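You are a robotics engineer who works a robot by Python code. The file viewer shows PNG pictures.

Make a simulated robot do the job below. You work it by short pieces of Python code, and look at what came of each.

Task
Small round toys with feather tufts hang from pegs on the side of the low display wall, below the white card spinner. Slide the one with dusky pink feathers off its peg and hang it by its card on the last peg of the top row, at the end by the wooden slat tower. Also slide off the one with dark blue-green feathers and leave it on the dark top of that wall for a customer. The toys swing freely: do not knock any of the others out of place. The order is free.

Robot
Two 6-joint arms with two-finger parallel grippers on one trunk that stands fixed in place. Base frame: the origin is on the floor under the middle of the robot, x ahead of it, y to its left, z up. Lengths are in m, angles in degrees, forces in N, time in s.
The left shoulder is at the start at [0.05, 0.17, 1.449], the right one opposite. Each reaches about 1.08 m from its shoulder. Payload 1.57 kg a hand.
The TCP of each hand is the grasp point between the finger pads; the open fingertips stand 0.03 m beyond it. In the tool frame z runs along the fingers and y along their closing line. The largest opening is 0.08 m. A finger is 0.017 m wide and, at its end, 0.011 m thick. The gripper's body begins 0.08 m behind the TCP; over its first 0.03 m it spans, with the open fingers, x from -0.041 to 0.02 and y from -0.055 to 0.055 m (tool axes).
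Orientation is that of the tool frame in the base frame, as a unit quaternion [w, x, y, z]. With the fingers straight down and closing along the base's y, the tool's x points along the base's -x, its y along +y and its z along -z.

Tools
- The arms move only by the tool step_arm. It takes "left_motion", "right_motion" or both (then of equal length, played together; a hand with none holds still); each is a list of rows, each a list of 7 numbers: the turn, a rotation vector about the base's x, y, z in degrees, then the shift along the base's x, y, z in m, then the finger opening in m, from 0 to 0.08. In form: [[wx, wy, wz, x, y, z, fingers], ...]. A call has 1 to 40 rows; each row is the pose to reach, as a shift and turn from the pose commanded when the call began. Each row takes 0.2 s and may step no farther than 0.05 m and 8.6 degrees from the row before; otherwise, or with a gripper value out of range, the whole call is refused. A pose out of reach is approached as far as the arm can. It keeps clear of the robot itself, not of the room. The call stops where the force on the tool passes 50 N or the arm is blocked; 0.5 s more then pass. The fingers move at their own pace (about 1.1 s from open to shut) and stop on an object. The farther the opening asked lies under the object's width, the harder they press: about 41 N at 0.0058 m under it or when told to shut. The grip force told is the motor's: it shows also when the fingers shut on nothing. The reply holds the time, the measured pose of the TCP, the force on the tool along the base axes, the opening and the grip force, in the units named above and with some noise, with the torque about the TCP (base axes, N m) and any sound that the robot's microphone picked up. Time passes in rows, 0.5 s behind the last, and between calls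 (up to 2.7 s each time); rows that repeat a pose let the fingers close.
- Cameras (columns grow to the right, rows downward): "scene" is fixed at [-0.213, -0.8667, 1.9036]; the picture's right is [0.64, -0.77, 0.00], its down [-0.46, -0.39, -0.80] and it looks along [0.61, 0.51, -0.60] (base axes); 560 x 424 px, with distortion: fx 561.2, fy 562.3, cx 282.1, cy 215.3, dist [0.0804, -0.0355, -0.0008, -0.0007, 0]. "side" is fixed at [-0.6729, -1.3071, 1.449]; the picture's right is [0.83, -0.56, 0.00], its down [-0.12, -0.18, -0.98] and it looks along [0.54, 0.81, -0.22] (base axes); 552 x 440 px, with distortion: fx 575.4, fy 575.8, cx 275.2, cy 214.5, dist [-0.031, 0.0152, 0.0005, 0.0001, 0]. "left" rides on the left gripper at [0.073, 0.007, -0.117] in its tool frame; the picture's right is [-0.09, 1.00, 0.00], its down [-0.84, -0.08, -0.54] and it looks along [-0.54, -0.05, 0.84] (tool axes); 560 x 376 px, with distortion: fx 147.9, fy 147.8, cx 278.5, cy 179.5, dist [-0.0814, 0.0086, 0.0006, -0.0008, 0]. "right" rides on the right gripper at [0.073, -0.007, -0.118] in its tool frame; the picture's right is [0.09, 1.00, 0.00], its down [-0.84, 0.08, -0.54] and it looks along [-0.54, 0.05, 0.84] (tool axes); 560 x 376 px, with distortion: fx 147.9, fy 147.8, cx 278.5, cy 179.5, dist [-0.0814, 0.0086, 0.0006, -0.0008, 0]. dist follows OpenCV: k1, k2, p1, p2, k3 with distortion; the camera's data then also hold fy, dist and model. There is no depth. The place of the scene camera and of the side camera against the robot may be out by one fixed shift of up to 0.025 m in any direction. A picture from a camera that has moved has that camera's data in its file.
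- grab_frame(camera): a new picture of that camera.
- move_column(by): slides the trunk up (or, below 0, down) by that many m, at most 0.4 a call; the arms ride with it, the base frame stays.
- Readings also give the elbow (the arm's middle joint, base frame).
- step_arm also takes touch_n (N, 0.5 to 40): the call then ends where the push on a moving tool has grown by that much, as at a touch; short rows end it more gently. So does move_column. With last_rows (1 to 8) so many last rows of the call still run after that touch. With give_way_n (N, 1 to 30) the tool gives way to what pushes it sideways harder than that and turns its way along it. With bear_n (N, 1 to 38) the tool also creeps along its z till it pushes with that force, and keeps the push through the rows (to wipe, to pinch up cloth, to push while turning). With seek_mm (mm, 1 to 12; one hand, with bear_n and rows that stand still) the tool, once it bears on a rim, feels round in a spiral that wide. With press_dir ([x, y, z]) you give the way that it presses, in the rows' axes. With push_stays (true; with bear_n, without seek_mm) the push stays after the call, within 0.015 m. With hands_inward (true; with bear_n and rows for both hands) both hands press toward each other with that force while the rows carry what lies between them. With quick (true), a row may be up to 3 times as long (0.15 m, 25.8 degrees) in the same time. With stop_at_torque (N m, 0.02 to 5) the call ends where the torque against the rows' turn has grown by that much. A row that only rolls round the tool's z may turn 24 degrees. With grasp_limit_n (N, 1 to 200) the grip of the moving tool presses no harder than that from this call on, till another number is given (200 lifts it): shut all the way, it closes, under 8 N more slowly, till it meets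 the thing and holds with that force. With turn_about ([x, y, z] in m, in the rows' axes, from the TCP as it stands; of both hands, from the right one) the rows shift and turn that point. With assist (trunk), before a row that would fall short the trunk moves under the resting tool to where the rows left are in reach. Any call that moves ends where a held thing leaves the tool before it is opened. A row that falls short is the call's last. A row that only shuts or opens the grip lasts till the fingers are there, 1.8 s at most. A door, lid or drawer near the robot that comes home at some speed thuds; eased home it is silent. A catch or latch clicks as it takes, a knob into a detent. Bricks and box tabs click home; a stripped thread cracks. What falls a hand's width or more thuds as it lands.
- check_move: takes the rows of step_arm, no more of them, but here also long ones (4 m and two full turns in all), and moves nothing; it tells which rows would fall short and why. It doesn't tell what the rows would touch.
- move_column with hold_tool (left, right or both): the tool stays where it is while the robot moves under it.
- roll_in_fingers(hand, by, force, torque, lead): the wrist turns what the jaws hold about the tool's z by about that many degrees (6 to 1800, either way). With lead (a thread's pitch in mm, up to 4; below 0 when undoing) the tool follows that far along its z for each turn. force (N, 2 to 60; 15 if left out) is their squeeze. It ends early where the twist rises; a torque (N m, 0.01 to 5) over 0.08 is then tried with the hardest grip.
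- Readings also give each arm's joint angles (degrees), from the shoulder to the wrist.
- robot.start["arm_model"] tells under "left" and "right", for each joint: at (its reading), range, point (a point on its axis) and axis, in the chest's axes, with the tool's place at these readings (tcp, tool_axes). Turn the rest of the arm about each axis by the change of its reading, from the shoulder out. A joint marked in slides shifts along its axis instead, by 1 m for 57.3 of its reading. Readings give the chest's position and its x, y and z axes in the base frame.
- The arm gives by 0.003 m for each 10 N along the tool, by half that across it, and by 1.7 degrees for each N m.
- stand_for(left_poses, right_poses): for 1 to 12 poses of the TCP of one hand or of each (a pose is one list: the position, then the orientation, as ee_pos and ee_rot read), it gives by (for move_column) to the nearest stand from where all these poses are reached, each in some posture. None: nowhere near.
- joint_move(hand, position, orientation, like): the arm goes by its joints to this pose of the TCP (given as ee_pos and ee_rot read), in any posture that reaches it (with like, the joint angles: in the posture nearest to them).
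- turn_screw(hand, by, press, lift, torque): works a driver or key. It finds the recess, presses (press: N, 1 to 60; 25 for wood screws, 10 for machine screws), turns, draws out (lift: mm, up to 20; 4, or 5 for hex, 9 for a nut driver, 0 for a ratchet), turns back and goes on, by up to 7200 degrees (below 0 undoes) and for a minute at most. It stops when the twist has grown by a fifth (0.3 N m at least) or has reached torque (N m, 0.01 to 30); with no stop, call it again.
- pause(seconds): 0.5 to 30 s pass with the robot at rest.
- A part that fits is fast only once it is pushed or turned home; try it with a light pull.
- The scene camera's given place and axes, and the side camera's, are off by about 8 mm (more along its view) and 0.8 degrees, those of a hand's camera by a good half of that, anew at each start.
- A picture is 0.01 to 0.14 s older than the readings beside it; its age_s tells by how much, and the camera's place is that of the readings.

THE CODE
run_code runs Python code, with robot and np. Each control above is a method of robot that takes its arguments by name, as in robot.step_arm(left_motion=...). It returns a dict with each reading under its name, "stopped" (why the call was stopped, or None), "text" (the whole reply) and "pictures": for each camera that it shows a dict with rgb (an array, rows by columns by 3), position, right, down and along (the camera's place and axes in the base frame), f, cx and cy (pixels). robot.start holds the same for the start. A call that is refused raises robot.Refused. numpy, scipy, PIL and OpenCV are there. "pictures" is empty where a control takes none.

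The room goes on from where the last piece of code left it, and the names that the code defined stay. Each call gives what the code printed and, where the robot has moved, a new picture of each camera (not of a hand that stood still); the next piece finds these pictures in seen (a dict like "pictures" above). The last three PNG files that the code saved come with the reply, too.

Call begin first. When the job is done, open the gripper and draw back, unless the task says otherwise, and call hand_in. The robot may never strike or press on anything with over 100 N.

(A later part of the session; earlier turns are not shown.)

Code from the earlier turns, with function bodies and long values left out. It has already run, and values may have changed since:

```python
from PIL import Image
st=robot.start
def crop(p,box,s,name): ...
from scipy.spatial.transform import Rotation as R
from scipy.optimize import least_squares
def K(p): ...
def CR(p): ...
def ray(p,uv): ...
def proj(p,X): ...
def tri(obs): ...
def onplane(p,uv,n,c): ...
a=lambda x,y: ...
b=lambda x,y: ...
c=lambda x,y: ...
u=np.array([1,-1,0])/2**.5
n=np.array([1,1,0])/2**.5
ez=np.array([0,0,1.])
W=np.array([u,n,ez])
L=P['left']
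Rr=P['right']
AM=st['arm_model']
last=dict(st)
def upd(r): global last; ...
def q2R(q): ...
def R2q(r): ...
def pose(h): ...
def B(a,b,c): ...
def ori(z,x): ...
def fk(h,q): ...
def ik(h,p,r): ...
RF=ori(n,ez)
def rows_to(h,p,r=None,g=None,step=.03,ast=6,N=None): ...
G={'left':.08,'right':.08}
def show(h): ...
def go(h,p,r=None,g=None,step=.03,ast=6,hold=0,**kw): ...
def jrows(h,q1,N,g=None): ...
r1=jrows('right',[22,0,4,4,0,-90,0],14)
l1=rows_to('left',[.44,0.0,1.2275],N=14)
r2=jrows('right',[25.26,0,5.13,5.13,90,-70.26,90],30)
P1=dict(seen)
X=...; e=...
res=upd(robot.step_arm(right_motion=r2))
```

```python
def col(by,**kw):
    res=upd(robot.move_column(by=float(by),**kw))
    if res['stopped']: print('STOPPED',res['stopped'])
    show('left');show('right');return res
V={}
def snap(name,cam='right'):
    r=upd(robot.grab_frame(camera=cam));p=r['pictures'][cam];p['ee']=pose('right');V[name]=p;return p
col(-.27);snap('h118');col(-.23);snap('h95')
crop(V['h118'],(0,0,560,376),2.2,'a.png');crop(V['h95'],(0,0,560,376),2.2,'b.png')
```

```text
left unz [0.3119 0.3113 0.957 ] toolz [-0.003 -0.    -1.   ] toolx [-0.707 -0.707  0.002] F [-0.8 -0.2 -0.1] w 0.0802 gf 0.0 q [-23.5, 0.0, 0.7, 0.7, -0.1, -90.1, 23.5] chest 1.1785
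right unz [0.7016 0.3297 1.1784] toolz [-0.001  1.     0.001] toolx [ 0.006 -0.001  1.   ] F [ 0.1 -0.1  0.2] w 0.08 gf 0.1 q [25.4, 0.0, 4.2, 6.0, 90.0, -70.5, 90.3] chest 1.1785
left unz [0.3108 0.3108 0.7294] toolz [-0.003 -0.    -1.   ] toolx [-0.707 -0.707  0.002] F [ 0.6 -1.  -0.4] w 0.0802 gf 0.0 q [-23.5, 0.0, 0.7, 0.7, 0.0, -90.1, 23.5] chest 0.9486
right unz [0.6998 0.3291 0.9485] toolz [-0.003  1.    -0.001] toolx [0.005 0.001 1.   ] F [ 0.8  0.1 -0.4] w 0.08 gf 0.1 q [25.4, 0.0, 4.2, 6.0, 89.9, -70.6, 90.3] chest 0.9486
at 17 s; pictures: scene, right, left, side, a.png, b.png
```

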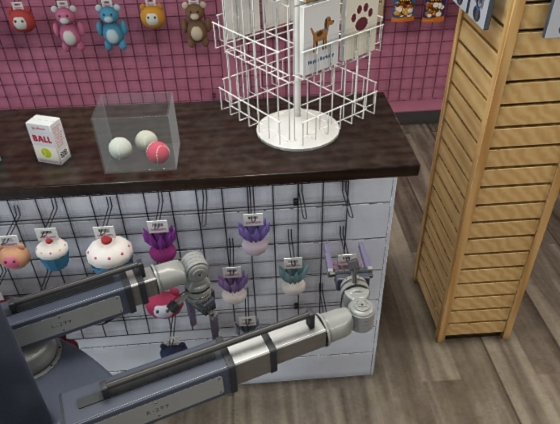

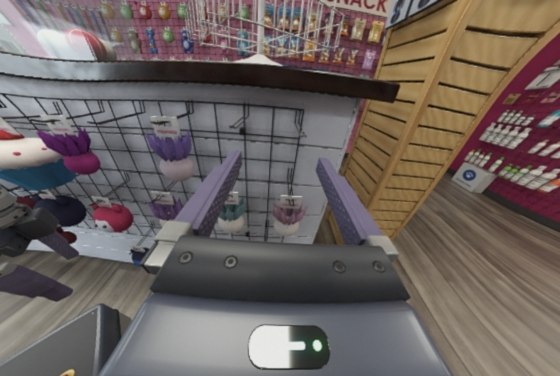

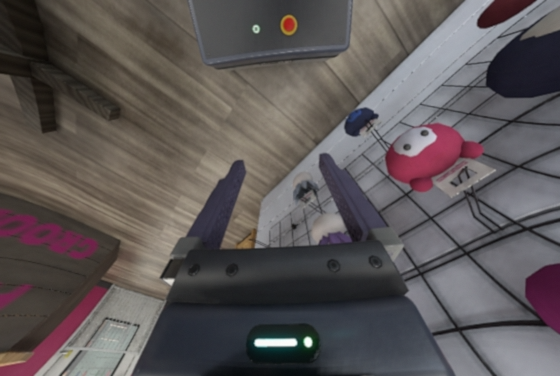

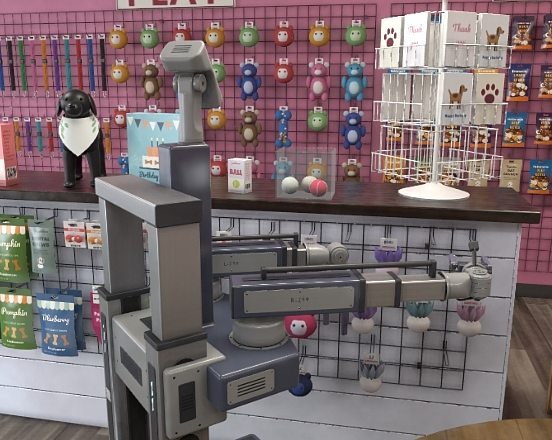

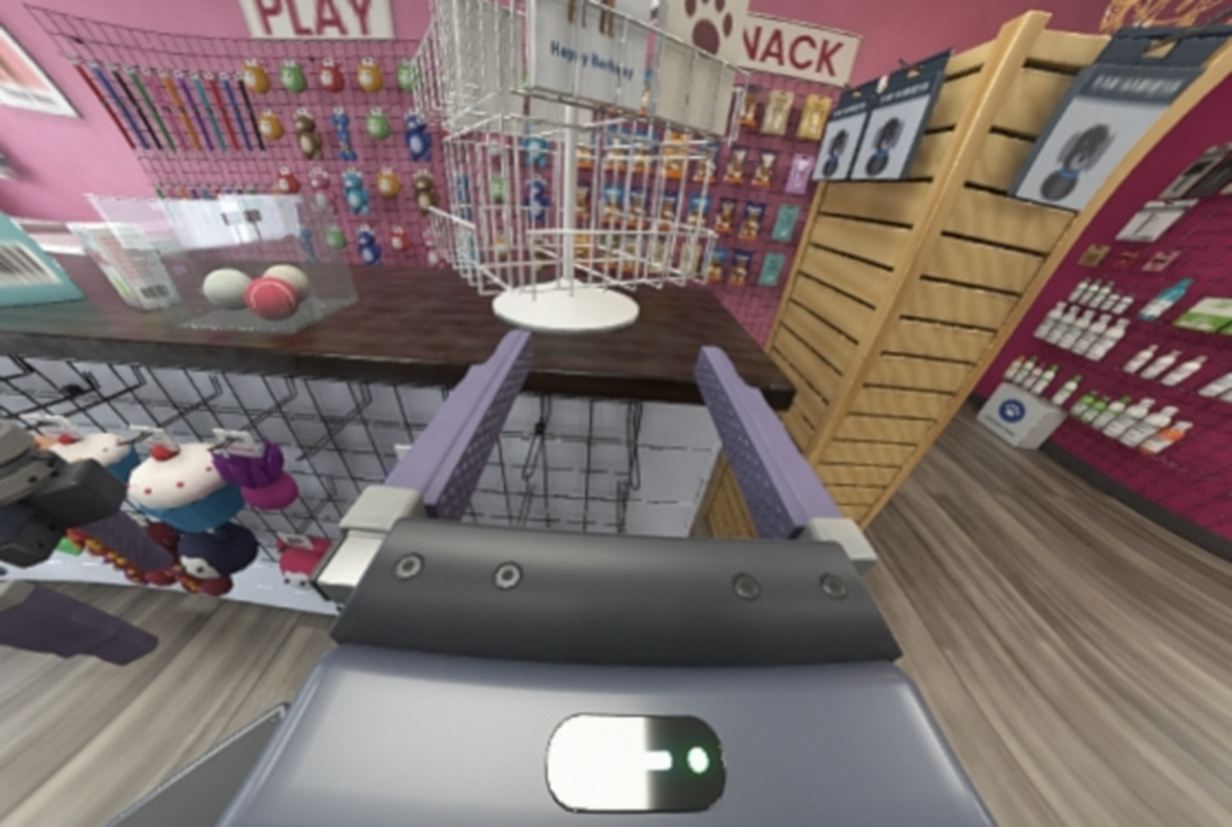

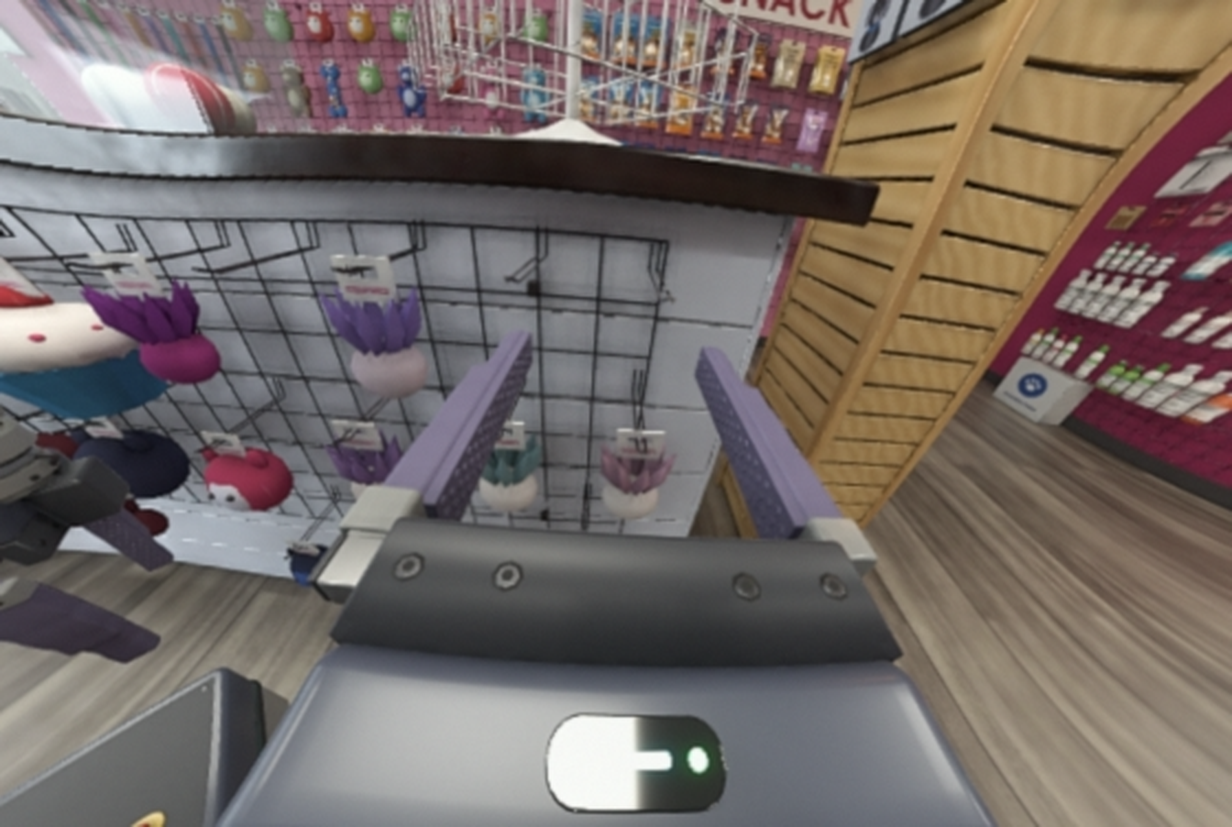

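```python
def at(uu,nn,zz=None,r=None,**kw):
    z=pose('right')[0][2]
    if zz is not None and abs(zz-z)>.002:
        res=upd(robot.move_column(by=float(zz-z)))
        if res['stopped']: print('STOPPED',res['stopped'])
        z=pose('right')[0][2]
    return go('right',B(uu,nn,z),RF if r is None else r,**kw)
at(.755,.42);snap('p0')
at(.755,.45,.89);snap('p1')
at(.70,.47);snap('p2')
at(.82,.47);snap('p3')
def cropat(p,X,hw,hh,s):
    c=proj(p,X)[0].round().astype(int);box=(c[0]-hw,c[1]-hh,c[0]+hw,c[1]+hh)
    im=Image.fromarray(p['rgb']).crop(box);return im.resize((2*hw*s,2*hh*s),Image.BICUBIC),box
def sheet(names,X,hw,hh,s,fn,cols=2):
    ims=[cropat(V[k],X,hw,hh,s) for k in names];w,h=ims[0][0].size
    out=Image.new('RGB',(w*cols,h*((len(ims)+cols-1)//cols)));info=[]
    for i,(im,box) in enumerate(ims):
        out.paste(im,(w*(i%cols),h*(i//cols)));info.append((names[i],box,w*(i%cols),h*(i//cols)))
    out.save(fn)
    def f(x,y):
        nm,box,ox,oy=info[int(x//w)+cols*int(y//h)]
        return V[nm],np.array([box[0]+(x-ox+.5)/s-.5,box[1]+(y-oy+.5)/s-.5])
    return f
sp=sheet(['p0','p1','p2','p3'],B(.755,.52,.94),50,36,6,'a.png')
```

```text
right unz [0.7572 0.4197 0.9482] toolz [ 0.003  1.    -0.002] toolx [-0.001  0.002  1.   ] F [ 0.8  0.4 -1.1] w 0.08 gf 0.0 q [19.7, 0.0, 6.7, 8.4, 89.8, -64.6, 89.9] chest 0.9485
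right unz [0.756  0.4524 0.8903] toolz [-0.007  1.    -0.001] toolx [0.001 0.001 1.   ] F [ 0.1 -0.   1.3] w 0.08 gf 0.1 q [17.2, 0.0, 7.2, 8.9, 89.9, -62.5, 90.0] chest 0.8903
right unz [0.6997 0.4669 0.891 ] toolz [ 0.005  1.    -0.   ] toolx [-0. -0.  1.] F [0.7 0.3 0.3] w 0.08 gf 0.0 q [13.5, 0.0, 5.9, 7.6, 90.0, -58.3, 89.9] chest 0.8903
right unz [0.8208 0.4712 0.8897] toolz [0.002 1.    0.   ] toolx [0. 0. 1.] F [ 0.6 -0.   0.3] w 0.08 gf 0.1 q [18.2, 0.0, 9.0, 10.7, 90.0, -63.0, 89.9] chest 0.8903
at 24 s; pictures: scene, right, left, side, a.png
```

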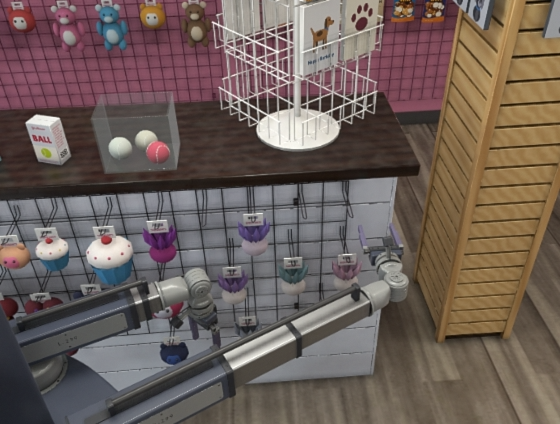

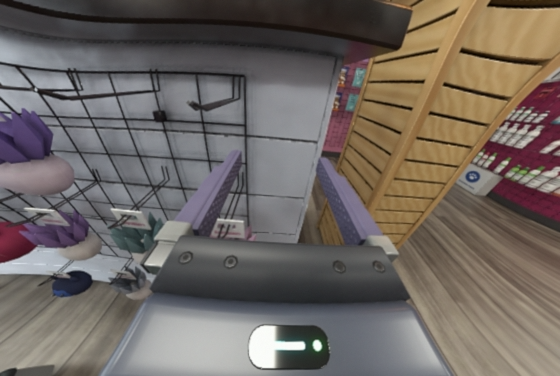

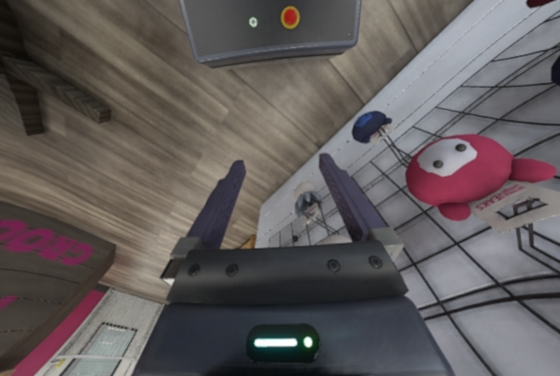

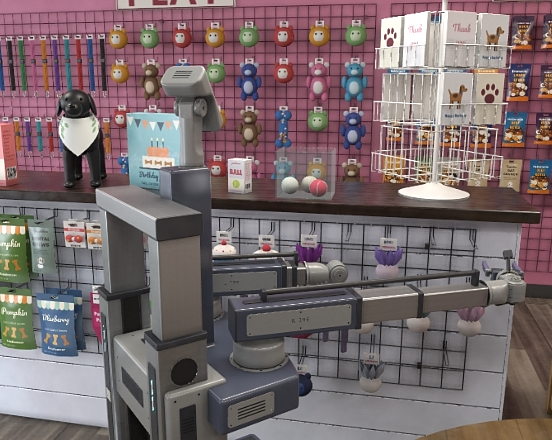

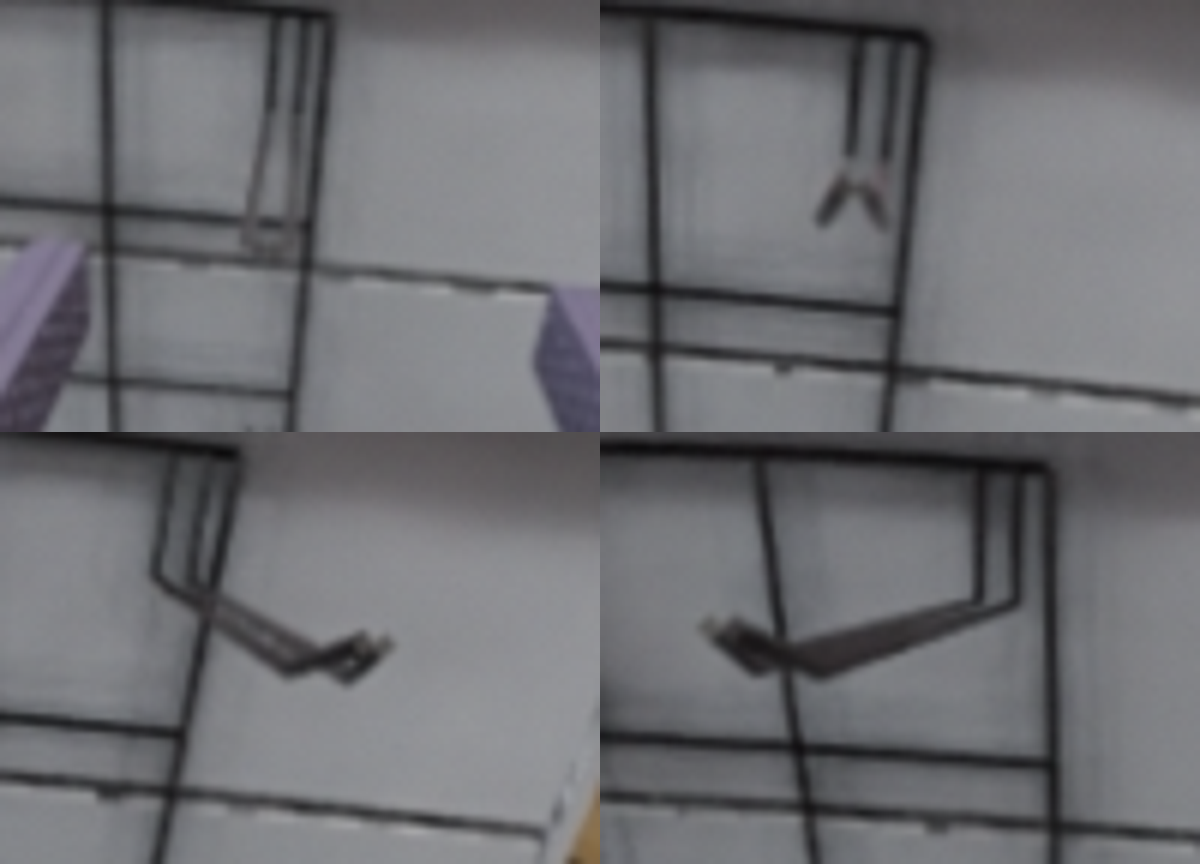

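```python
def T(nm,obs):
    X,e=tri(obs);print(nm,W@X,e);return W@X
T('corner',[sp(331,14),sp(927,38),sp(238,454),sp(1050,468)])
T('rootL',[sp(271,108),sp(850,158),sp(156,574),sp(980,600)])
T('rootR',[sp(299,110),sp(886,160),sp(193,580),sp(1016,603)])
T('bendL',[sp(246,242),sp(822,220),sp(288,673),sp(757,669)])
T('bendR',[sp(293,246),sp(884,226),sp(348,680),sp(822,674)])
T('tipL',[sp(845,176),sp(362,637),sp(709,627)])
T('tipR',[sp(871,178),sp(388,642),sp(736,627)])
at(.755,.40);at(.755,.40,.76);snap('k0')
at(.755,.42,.70);snap('k1')
at(.69,.42);snap('k2')
at(.83,.42);snap('k3')
sk=sheet(['k0','k1','k2','k3'],B(.757,.515,.715),60,54,5,'a.png')
```

```text
corner [0.761  0.6231 0.9747] [ 0.   0.4  0.2  0.6 -0.3 -0.1  0.1 -0.7]
rootL [0.743  0.6172 0.9425] [-0.   0.4  0.6  0.4 -0.5  0.1 -0.1 -0.8]
rootR [0.7531 0.6156 0.9427] [ 0.1  0.6  0.5  0.6 -0.5 -0.2 -0.  -0.9]
bendL [0.7423 0.493  0.9408] [ 0.2  1.3  1.   1.6 -0.9 -0.8 -0.3 -1.5]
bendR [0.7524 0.4928 0.9408] [-0.4  1.3  0.8  1.6 -0.6 -0.7  0.  -1.6]
tipL [0.7457 0.4757 0.9487] [ 0.7  2.7 -0.5 -0.1 -0.3 -2.3]
tipR [0.7494 0.4754 0.9488] [ 0.6  2.7 -0.4 -0.3 -0.3 -2.1]
right unz [0.7538 0.3989 0.8915] toolz [-0.001  1.     0.   ] toolx [0. 0. 1.] F [0.3 0.7 0.1] w 0.08 gf 0.0 q [21.3, 0.0, 6.5, 8.1, 90.0, -66.4, 90.0] chest 0.8903
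right unz [0.7556 0.4006 0.7578] toolz [-0.004  1.    -0.   ] toolx [0. 0. 1.] F [ 0.4 -0.3  0.7] w 0.08 gf 0.0 q [21.2, 0.0, 6.5, 8.1, 90.1, -66.4, 89.9] chest 0.7591
right unz [0.7568 0.4208 0.7015] toolz [0.006 1.    0.001] toolx [ 0.001 -0.001  1.   ] F [ 0.5 -0.6  0. ] w 0.08 gf 0.2 q [19.6, 0.0, 6.8, 8.4, 90.0, -64.3, 90.0] chest 0.7012
right unz [0.6913 0.4195 0.7011] toolz [-0.005  1.    -0.001] toolx [0.001 0.001 1.   ] F [-0.1  0.  -0.4] w 0.08 gf 0.1 q [16.9, 0.0, 5.2, 6.7, 89.8, -62.1, 90.2] chest 0.7012
right unz [0.8277 0.417  0.7001] toolz [ 0.004  1.    -0.002] toolx [0.002 0.002 1.   ] F [ 0.1 -0.2 -0.2] w 0.08 gf 0.1 q [22.2, 0.0, 8.7, 10.2, 89.8, -66.9, 90.1] chest 0.7012
at 33 s; pictures: scene, right, left, side, a.png
```

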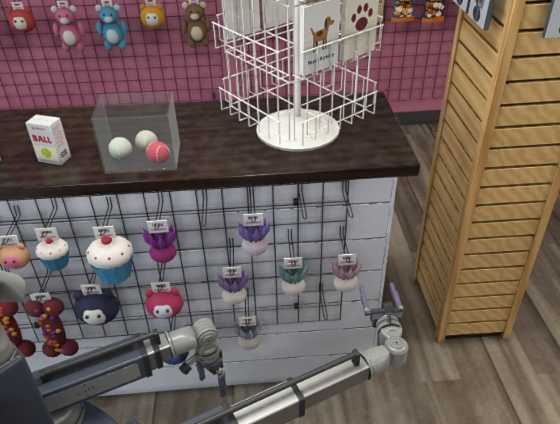

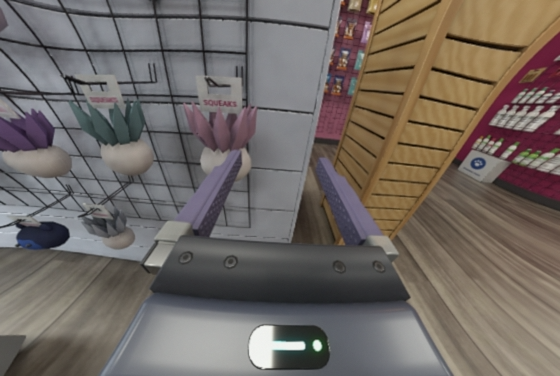

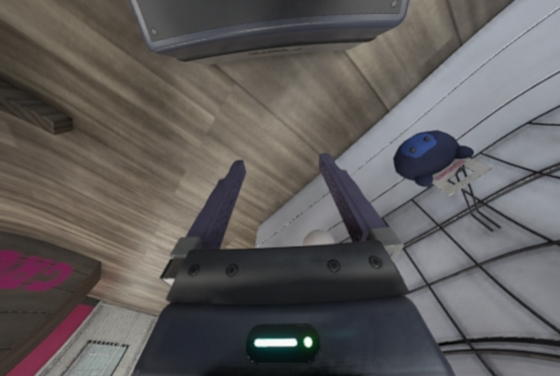

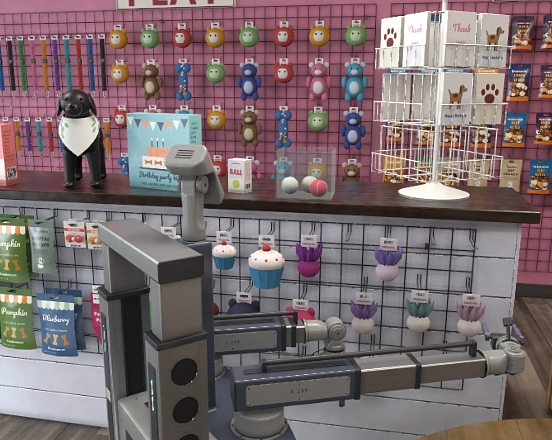

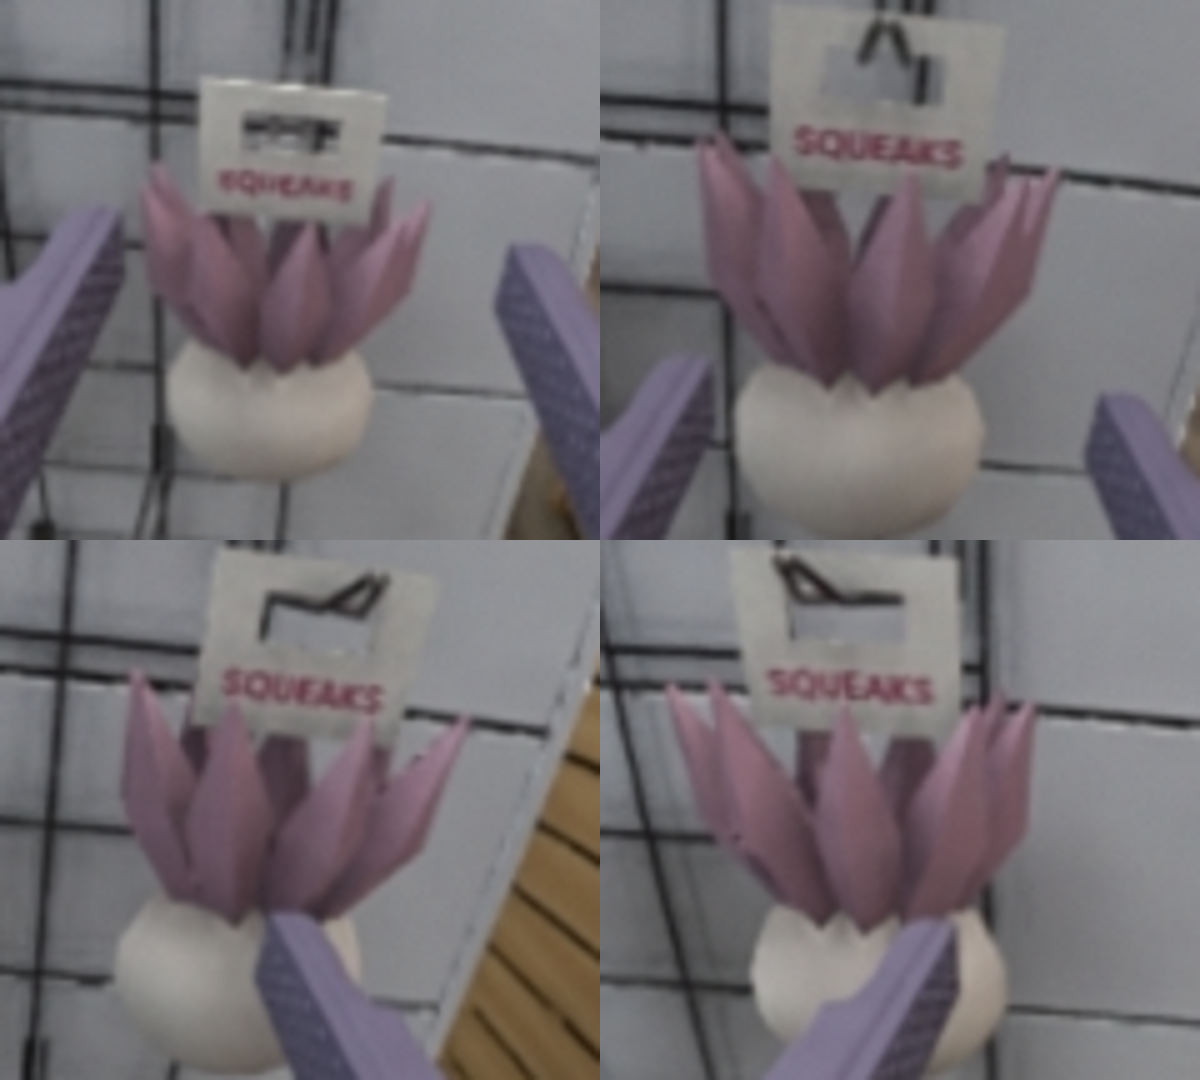

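```python
OB={
'corner':[sp(331,14),sp(927,38),sp(238,454),sp(1050,468)],
'rootL':[sp(271,108),sp(850,158),sp(156,574),sp(980,600)],
'rootR':[sp(299,110),sp(886,160),sp(193,580),sp(1016,603)],
'bendL':[sp(246,242),sp(822,220),sp(288,673),sp(757,669)],
'bendR':[sp(293,246),sp(884,226),sp(348,680),sp(822,674)],
'tipL':[sp(845,176),sp(362,637),sp(709,627)],
'tipR':[sp(871,178),sp(388,642),sp(736,627)],
'cTL':[sk(200,77),sk(771,5),sk(216,548),sk(730,546)],
'cTR':[sk(388,96),sk(1006,27),sk(441,580),sk(957,557)],
'cBL':[sk(201,211),sk(191,724)],
'cBR':[sk(369,227),sk(982,205),sk(397,745),sk(962,738)],
'sTL':[sk(243,115),sk(823,45),sk(266,594),sk(785,594)],
'sTR':[sk(341,123),sk(946,57),sk(903,597)],
'sBL':[sk(243,148),sk(823,98),sk(260,641),sk(791,641)],
'sBR':[sk(337,155),sk(942,108),sk(369,655),sk(905,645)],
'ktip':[sk(884,22),sk(377,578),sk(789,561)],
'fFront':[sk(311,224),sk(912,172),sk(371,716),sk(845,703)],
'fFL':[sk(199,207),sk(774,158),sk(234,700),sk(716,682)],
'fL':[sk(157,162),sk(718,134),sk(136,671)],
'fR':[sk(430,202),sk(1059,168),sk(470,715)],
'fbase':[sk(285,374),sk(875,396),sk(865,934)],
'ballc':[sk(270,402),sk(860,444),sk(238,975),sk(880,985)],
}
for k,v in OB.items(): T(k,v)
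c0=tri(OB['ballc'])[0]
for q in [(167,395),(373,405),(735,435),(985,445)]:
    p,uv=sk(*q);print(W@onplane(p,uv,n,n@c0))
```

```text
corner [0.761  0.6231 0.9747] [ 0.   0.4  0.2  0.6 -0.3 -0.1  0.1 -0.7]
rootL [0.743  0.6172 0.9425] [-0.   0.4  0.6  0.4 -0.5  0.1 -0.1 -0.8]
rootR [0.7531 0.6156 0.9427] [ 0.1  0.6  0.5  0.6 -0.5 -0.2 -0.  -0.9]
bendL [0.7423 0.493  0.9408] [ 0.2  1.3  1.   1.6 -0.9 -0.8 -0.3 -1.5]
bendR [0.7524 0.4928 0.9408] [-0.4  1.3  0.8  1.6 -0.6 -0.7  0.  -1.6]
tipL [0.7457 0.4757 0.9487] [ 0.7  2.7 -0.5 -0.1 -0.3 -2.3]
tipR [0.7494 0.4754 0.9488] [ 0.6  2.7 -0.4 -0.3 -0.3 -2.1]
cTL [0.7193 0.5109 0.7793] [-0.4  0.2  0.1 -0.5  0.   0.   0.1  0.3]
cTR [0.776  0.5081 0.7795] [-0.5  0.2  0.1 -0.4  0.1 -0.2  0.2  0.5]
cBL [0.7205 0.5118 0.7367] [-0.2 -0.3  0.2  0.3]
cBR [0.7762 0.5067 0.7381] [-0.1 -0.2  0.4 -0.6 -0.1  0.5 -0.2  0.2]
sTL [0.7329 0.5079 0.7704] [-0.4 -0.2  0.5  0.7 -0.1  0.2 -0.1 -0.7]
sTR [0.7627 0.5068 0.7708] [-0.5 -0.1  0.4  0.4 -0.  -0.3]
sBL [0.7334 0.5076 0.7594] [-0.4  0.3  0.5 -0.1 -0.2  0.3  0.  -0.4]
sBR [0.7626 0.5079 0.7598] [-0.5  0.3  0.1 -0.2  0.1  0.1  0.3 -0.1]
ktip [0.7476 0.476  0.7766] [ 0.6  0.1 -0.4  0.3 -0.3 -0.4]
fFront [0.7559 0.4792 0.7484] [-0.3 -0.1  0.3 -0.7 -0.1  0.5 -0.   0.2]
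fFL [0.7242 0.4831 0.749 ] [ 0.3  0.1  0.  -1.4 -0.  -0.6 -0.2  2. ]
fL [0.7042 0.5215 0.7477] [-0.3  0.4  0.5 -0.4 -0.2  0.1]
fR [0.7946 0.5077 0.7485] [-0.2 -0.3 -0.  -0.   0.1  0.3]
fbase [0.7519 0.4889 0.6882] [-0.7  0.5  0.3 -0.3  0.2 -0. ]
ballc [0.7481 0.5075 0.663 ] [-0.3  0.1 -0.  -0.4  0.1  0.4  0.2 -0.1]
[0.7096 0.5075 0.6628]
[0.7878 0.5075 0.6656]
[0.7091 0.5075 0.6622]
[0.7875 0.5075 0.6655]
at 33 s; pictures: none, as the robot has not moved
```

```python
def intool(p,uv,z):
    e,r=p['ee'];zz=r.as_matrix()[:,2];X=onplane(p,uv,zz,zz@e+z);return r.inv().apply(X-e)
for q in [(708,358),(712,412),(1102,397),(1088,452),(121,207),(124,262),(512,246),(497,300)]:
    p,uv=sk(*q);print(uv,intool(p,uv,.03))
at(.748,.42,.767,hold=2);p=snap('k4')
crop(p,(210,100,350,220),8,'a.png')
print(proj(p,[B(.7193,.5109,.7793),B(.776,.508,.7795)]))
e,r=p['ee'];print(proj(p,[e+r.apply([x,y,.03]) for y in(-.04,.04) for x in(.0085,-.0085)]))
```

```text
[240.2 150.2] [ 0.0091 -0.0422  0.03  ]
[241. 161.] [-0.0037 -0.0419  0.03  ]
[319. 158.] [0.008  0.0439 0.03  ]
[316.2 169. ] [-0.0059  0.0439  0.03  ]
[240.8 150. ] [ 0.011 -0.042  0.03 ]
[241.4 161. ] [-0.0021 -0.0418  0.03  ]
[319.  157.8] [0.0098 0.0438 0.03  ]
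[316.  168.6] [-0.0039  0.0436  0.03  ]
right unz [0.7478 0.4208 0.7674] toolz [-0.001  1.    -0.003] toolx [-0.008  0.003  1.   ] F [0.4 0.1 0.2] w 0.08 gf 0.1 q [19.2, 0.0, 6.6, 8.1, 89.9, -64.3, 89.6] chest 0.7669
[[259.8075 133.5192]
 [299.7936 137.9192]]
[[242.668  151.592 ]
 [243.2076 165.6017]
 [315.918  157.8032]
 [312.6842 171.1785]]
at 35 s; pictures: scene, right, left, side, a.png
```

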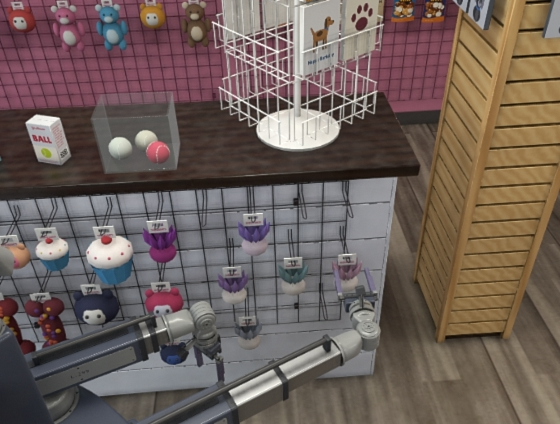

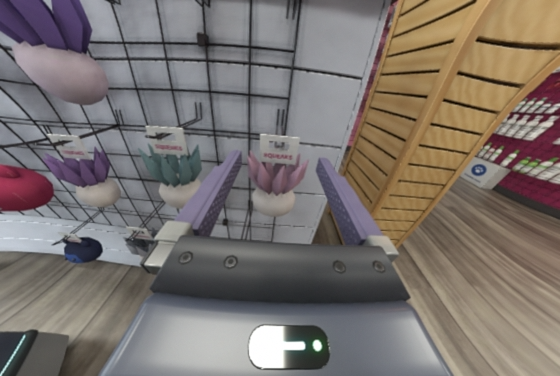

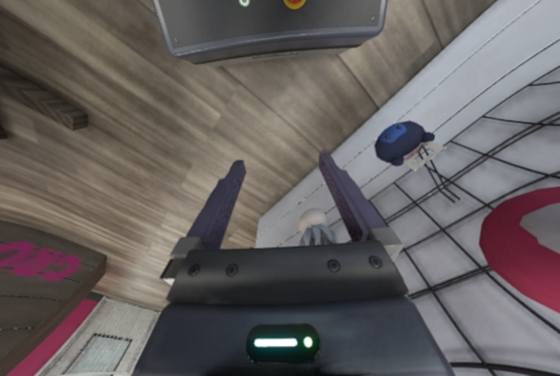

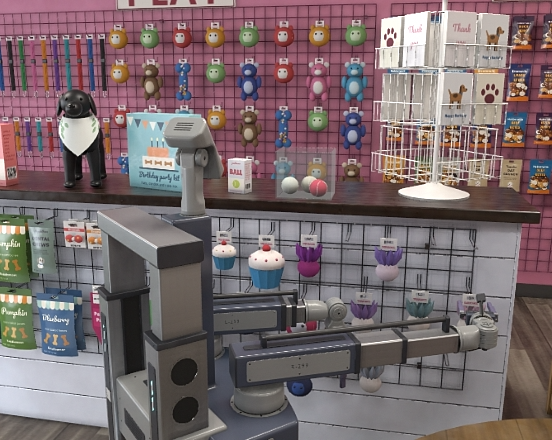

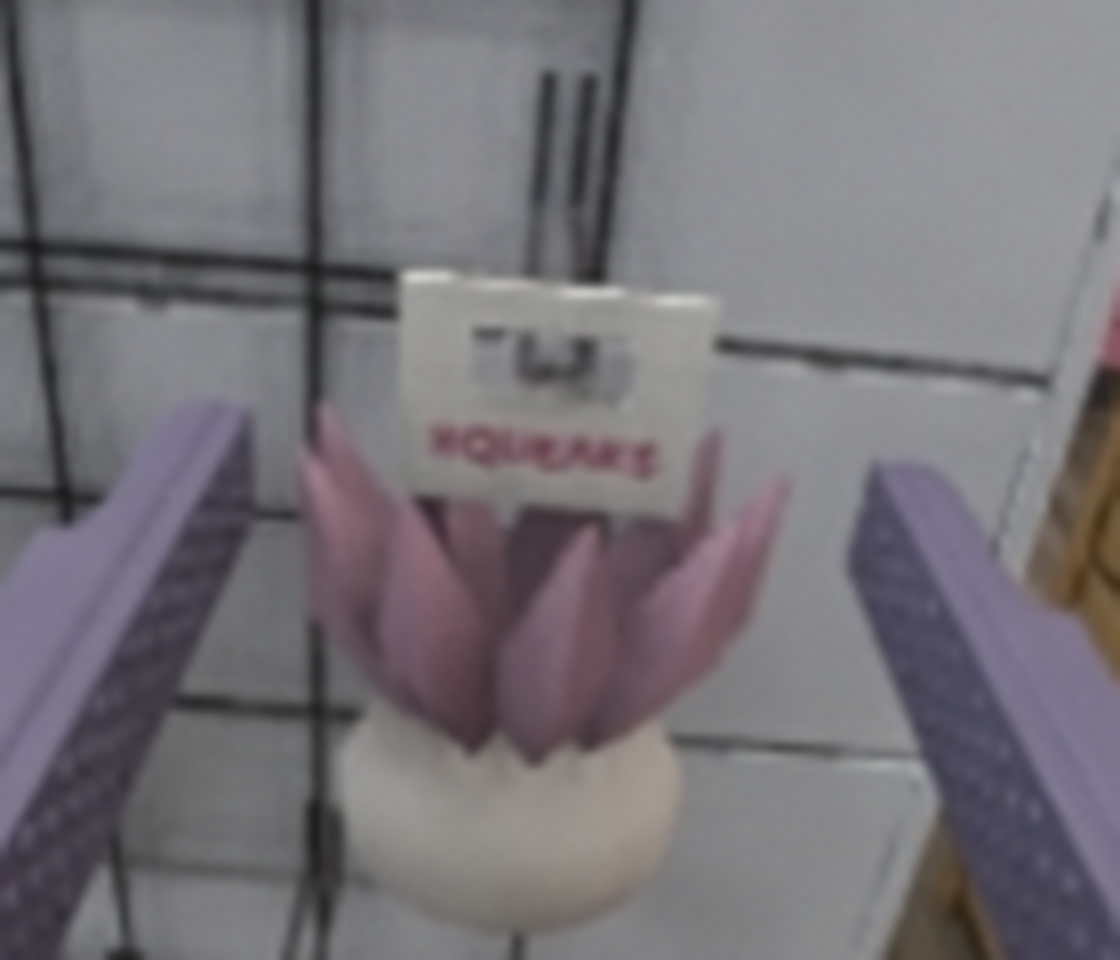

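```python
go('right',B(.747,.45,.764),RF,step=.015,hold=2);show('left')
go('right',B(.747,.503,.764),RF,step=.008,hold=2,touch_n=3);p=snap('k5')
crop(p,(200,110,360,250),7,'a.png')
crop(snap('s','side'),(430,260,530,350),10,'b.png')
```

```text
right unz [0.7475 0.4482 0.7669] toolz [-0.005  1.    -0.001] toolx [0.001 0.001 1.   ] F [ 0.3  0.1 -0.9] w 0.08 gf 0.1 q [17.1, 0.0, 7.0, 8.5, 89.9, -62.3, 90.2] chest 0.7669
left unz [0.3113 0.3099 0.5482] toolz [-0.004 -0.001 -1.   ] toolx [-0.707 -0.707  0.004] F [-0.1 -0.8 -1. ] w 0.0802 gf 0.0 q [-23.6, 0.0, 0.7, 0.7, -0.1, -90.1, 23.6] chest 0.7669
right hand out of reach, approached as far as the arm can: row 1 (row 1: the arm can't take that pose from this posture; short by 0.009 m and 0.0 degrees)
right unz [0.7475 0.4481 0.7669] toolz [-0.003  1.    -0.002] toolx [0.002 0.002 1.   ] F [-0.4 -0.7 -0.2] w 0.08 gf 0.0 q [17.2, 0.0, 7.0, 8.5, 89.9, -62.3, 90.2] chest 0.7669
at 36 s; pictures: scene, right, side, a.png, b.png
```

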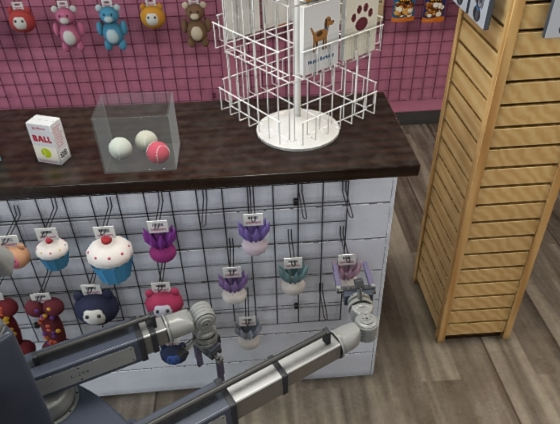

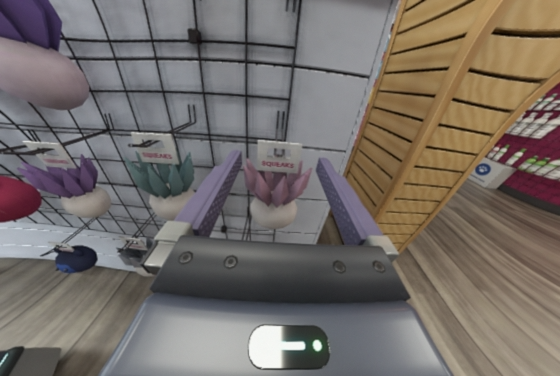

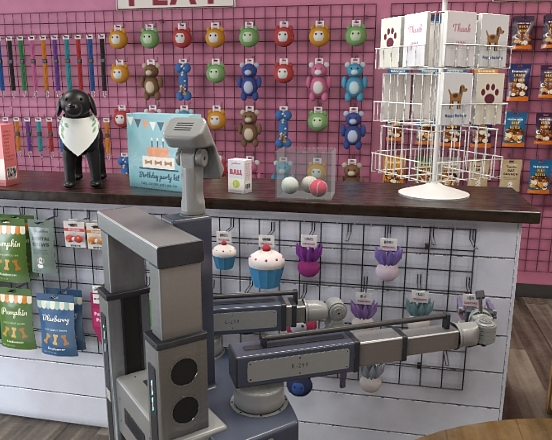

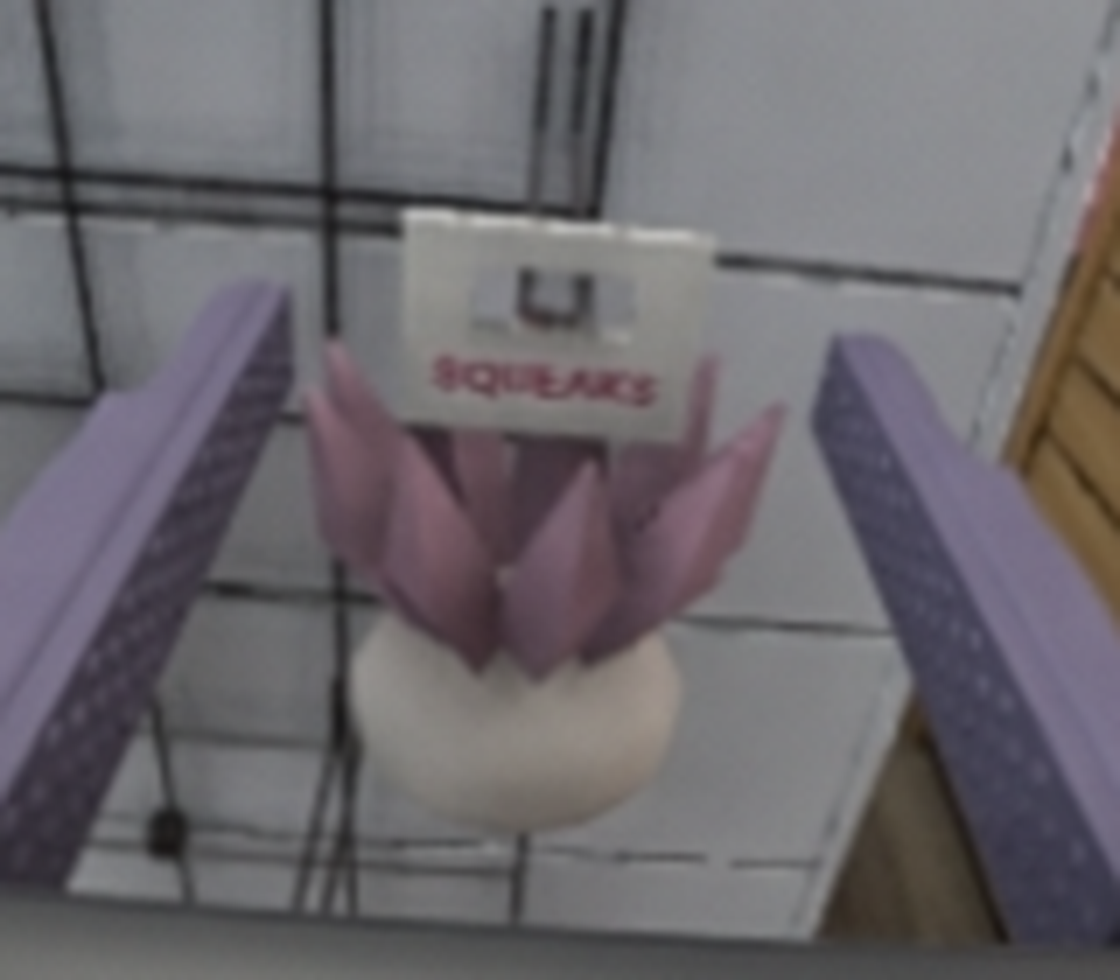

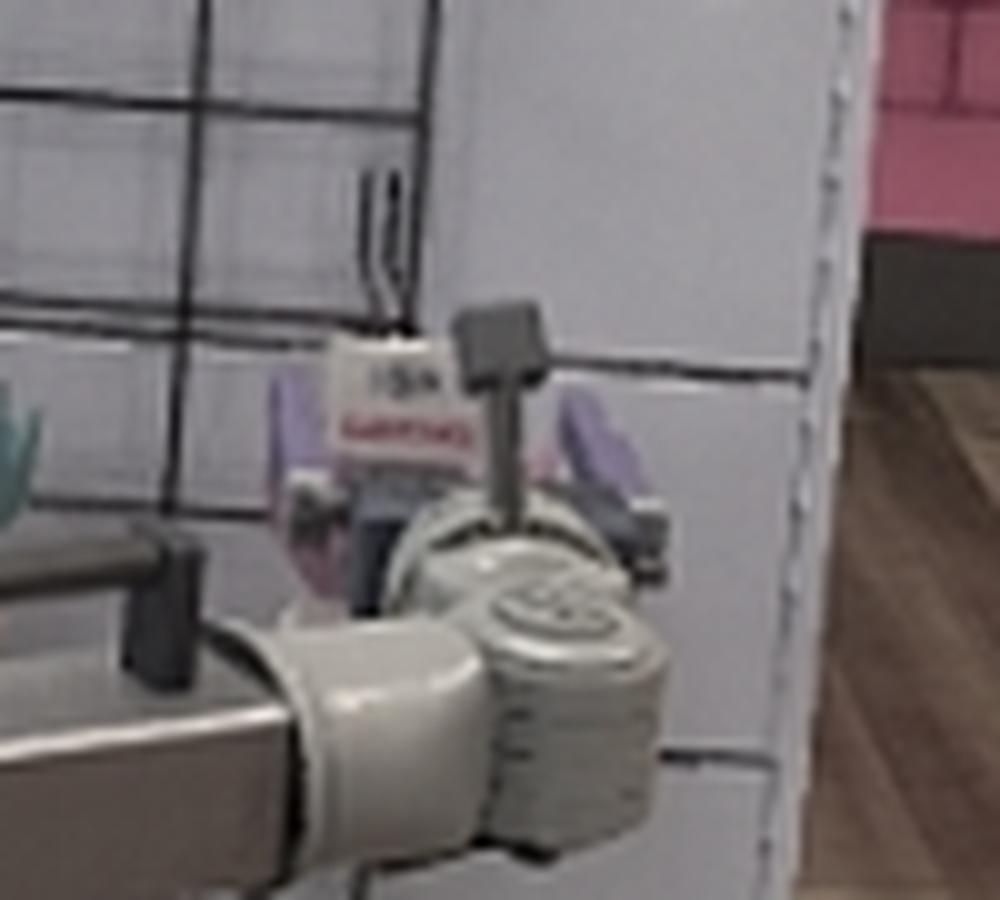

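```python
print(robot.check_move(right_motion=[[0,0,0,0,0,0,.08]])['text'])
print(robot.check_move(right_motion=[[0,0,0,.005,.005,0,.08]])['text'])
for dz in(-.003,-.02,.02):
  print(dz,robot.check_move(right_motion=[[0,0,0,0,0,dz,.08]])['text'])
  print(dz,robot.check_move(right_motion=[[0,0,0,0,0,dz,.08]],left_motion=[[0,0,0,0,0,dz,.08]])['text'])
```

```text
every row is in reach
every row is in reach
-0.003 every row is in reach
-0.003 every row is in reach
-0.02 right hand would fall short: row 1 (row 1: the arm can't take that pose from this posture; short by 0.019 m and 0.0 degrees; no clear posture reaches the last pose from here; with assist the robot looks for a place from which the rows are in reach)
-0.02 left hand would fall short: row 1 (row 1: the arm can't take that pose from this posture; short by 0.02 m and 0.0 degrees; no clear posture reaches the last pose from here; with assist the robot looks for a place from which the rows are in reach)
right hand would fall short: row 1 (row 1: the arm can't take that pose from this posture; short by 0.019 m and 0.0 degrees; no clear posture reaches the last pose from here; with assist the robot looks for a place from which the rows are in reach)
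0.02 right hand would fall short: row 1 (row 1: the arm can't take that pose from this posture; short by 0.02 m and 0.0 degrees; no clear posture reaches the last pose from here; with assist the robot looks for a place from which the rows are in reach)
0.02 left hand would fall short: row 1 (row 1: the arm can't take that pose from this posture; short by 0.02 m and 0.0 degrees; no clear posture reaches the last pose from here; with assist the robot looks for a place from which the rows are in reach)
right hand would fall short: row 1 (row 1: the arm can't take that pose from this posture; short by 0.02 m and 0.0 degrees; no clear posture reaches the last pose from here; with assist the robot looks for a place from which the rows are in reach)
at 36 s; pictures: scene, side
```

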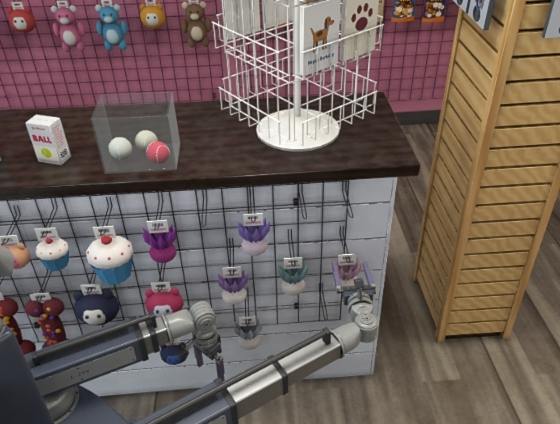

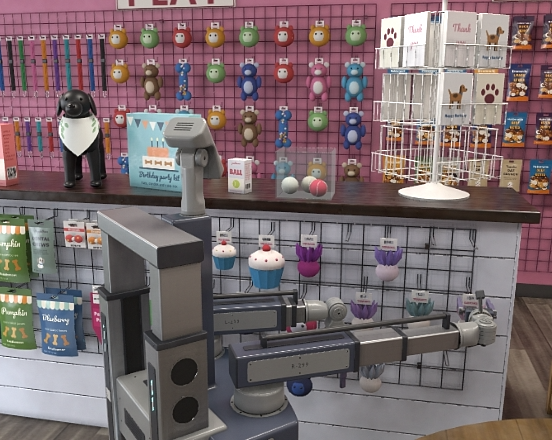

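```python
def mv(du=0,dn=0,pit=0,yaw=0,g=None,step=.008,hold=2,h='right',**kw):
    # level shift; pit = pitch up (deg) about the wrist centre's height; yaw about TCP
    p0,r0=pose(h);zt=r0.as_matrix()[:,2];yt=r0.as_matrix()[:,1]
    N=max(1,int(np.ceil(max(np.hypot(du,dn)/step,abs(pit)*.00384/step,abs(yaw)/3))))
    if g is not None:G[h]=g
    rows=[]
    for i in range(1,N+1):
        f=i/N;rr=R.from_rotvec(ez*np.radians(yaw*f))*R.from_rotvec(yt*np.radians(pit*f))
        d=B(du*f,dn*f,.22*(rr.apply(zt)-zt)[2])
        rows.append([*map(float,np.degrees(rr.as_rotvec())),*map(float,d),G[h]])
    rows+=[rows[-1]]*hold
    res=upd(robot.step_arm(**{h+'_motion':rows},**kw))
    if res['stopped']: print('STOPPED',res['stopped'])
    for l in res['text'].split('\n'):
        if 'sound' in l or 'heard' in l or 'short' in l: print(l)
    show(h);return res
col(-.003)
mv(0,.503-(W@pose('right')[0])[1],touch_n=4);p=snap('k5')
crop(p,(200,110,360,250),7,'a.png')
crop(snap('s','scene'),(300,230,400,320),10,'b.png')
```

```text
left unz [0.311  0.3116 0.545 ] toolz [-0.004 -0.001 -1.   ] toolx [-0.707 -0.707  0.004] F [ 1.1  0.1 -0.2] w 0.0802 gf 0.1 q [-23.6, 0.0, 0.7, 0.7, 0.0, -90.1, 23.6] chest 0.7647
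right unz [0.7476 0.4472 0.7635] toolz [-0.003  1.    -0.003] toolx [0.003 0.003 1.   ] F [ 0.3 -0.3 -0.3] w 0.08 gf 0.1 q [17.2, 0.0, 7.0, 8.5, 89.8, -62.3, 90.2] chest 0.7647
right unz [0.7466 0.5025 0.7642] toolz [-0.001  1.    -0.002] toolx [0.004 0.002 1.   ] F [-0.4 -0.7 -0.3] w 0.08 gf 0.1 q [13.2, 0.0, 7.8, 9.2, 89.8, -58.3, 90.2] chest 0.7649
at 40 s; pictures: scene, right, left, side, a.png, b.png
```

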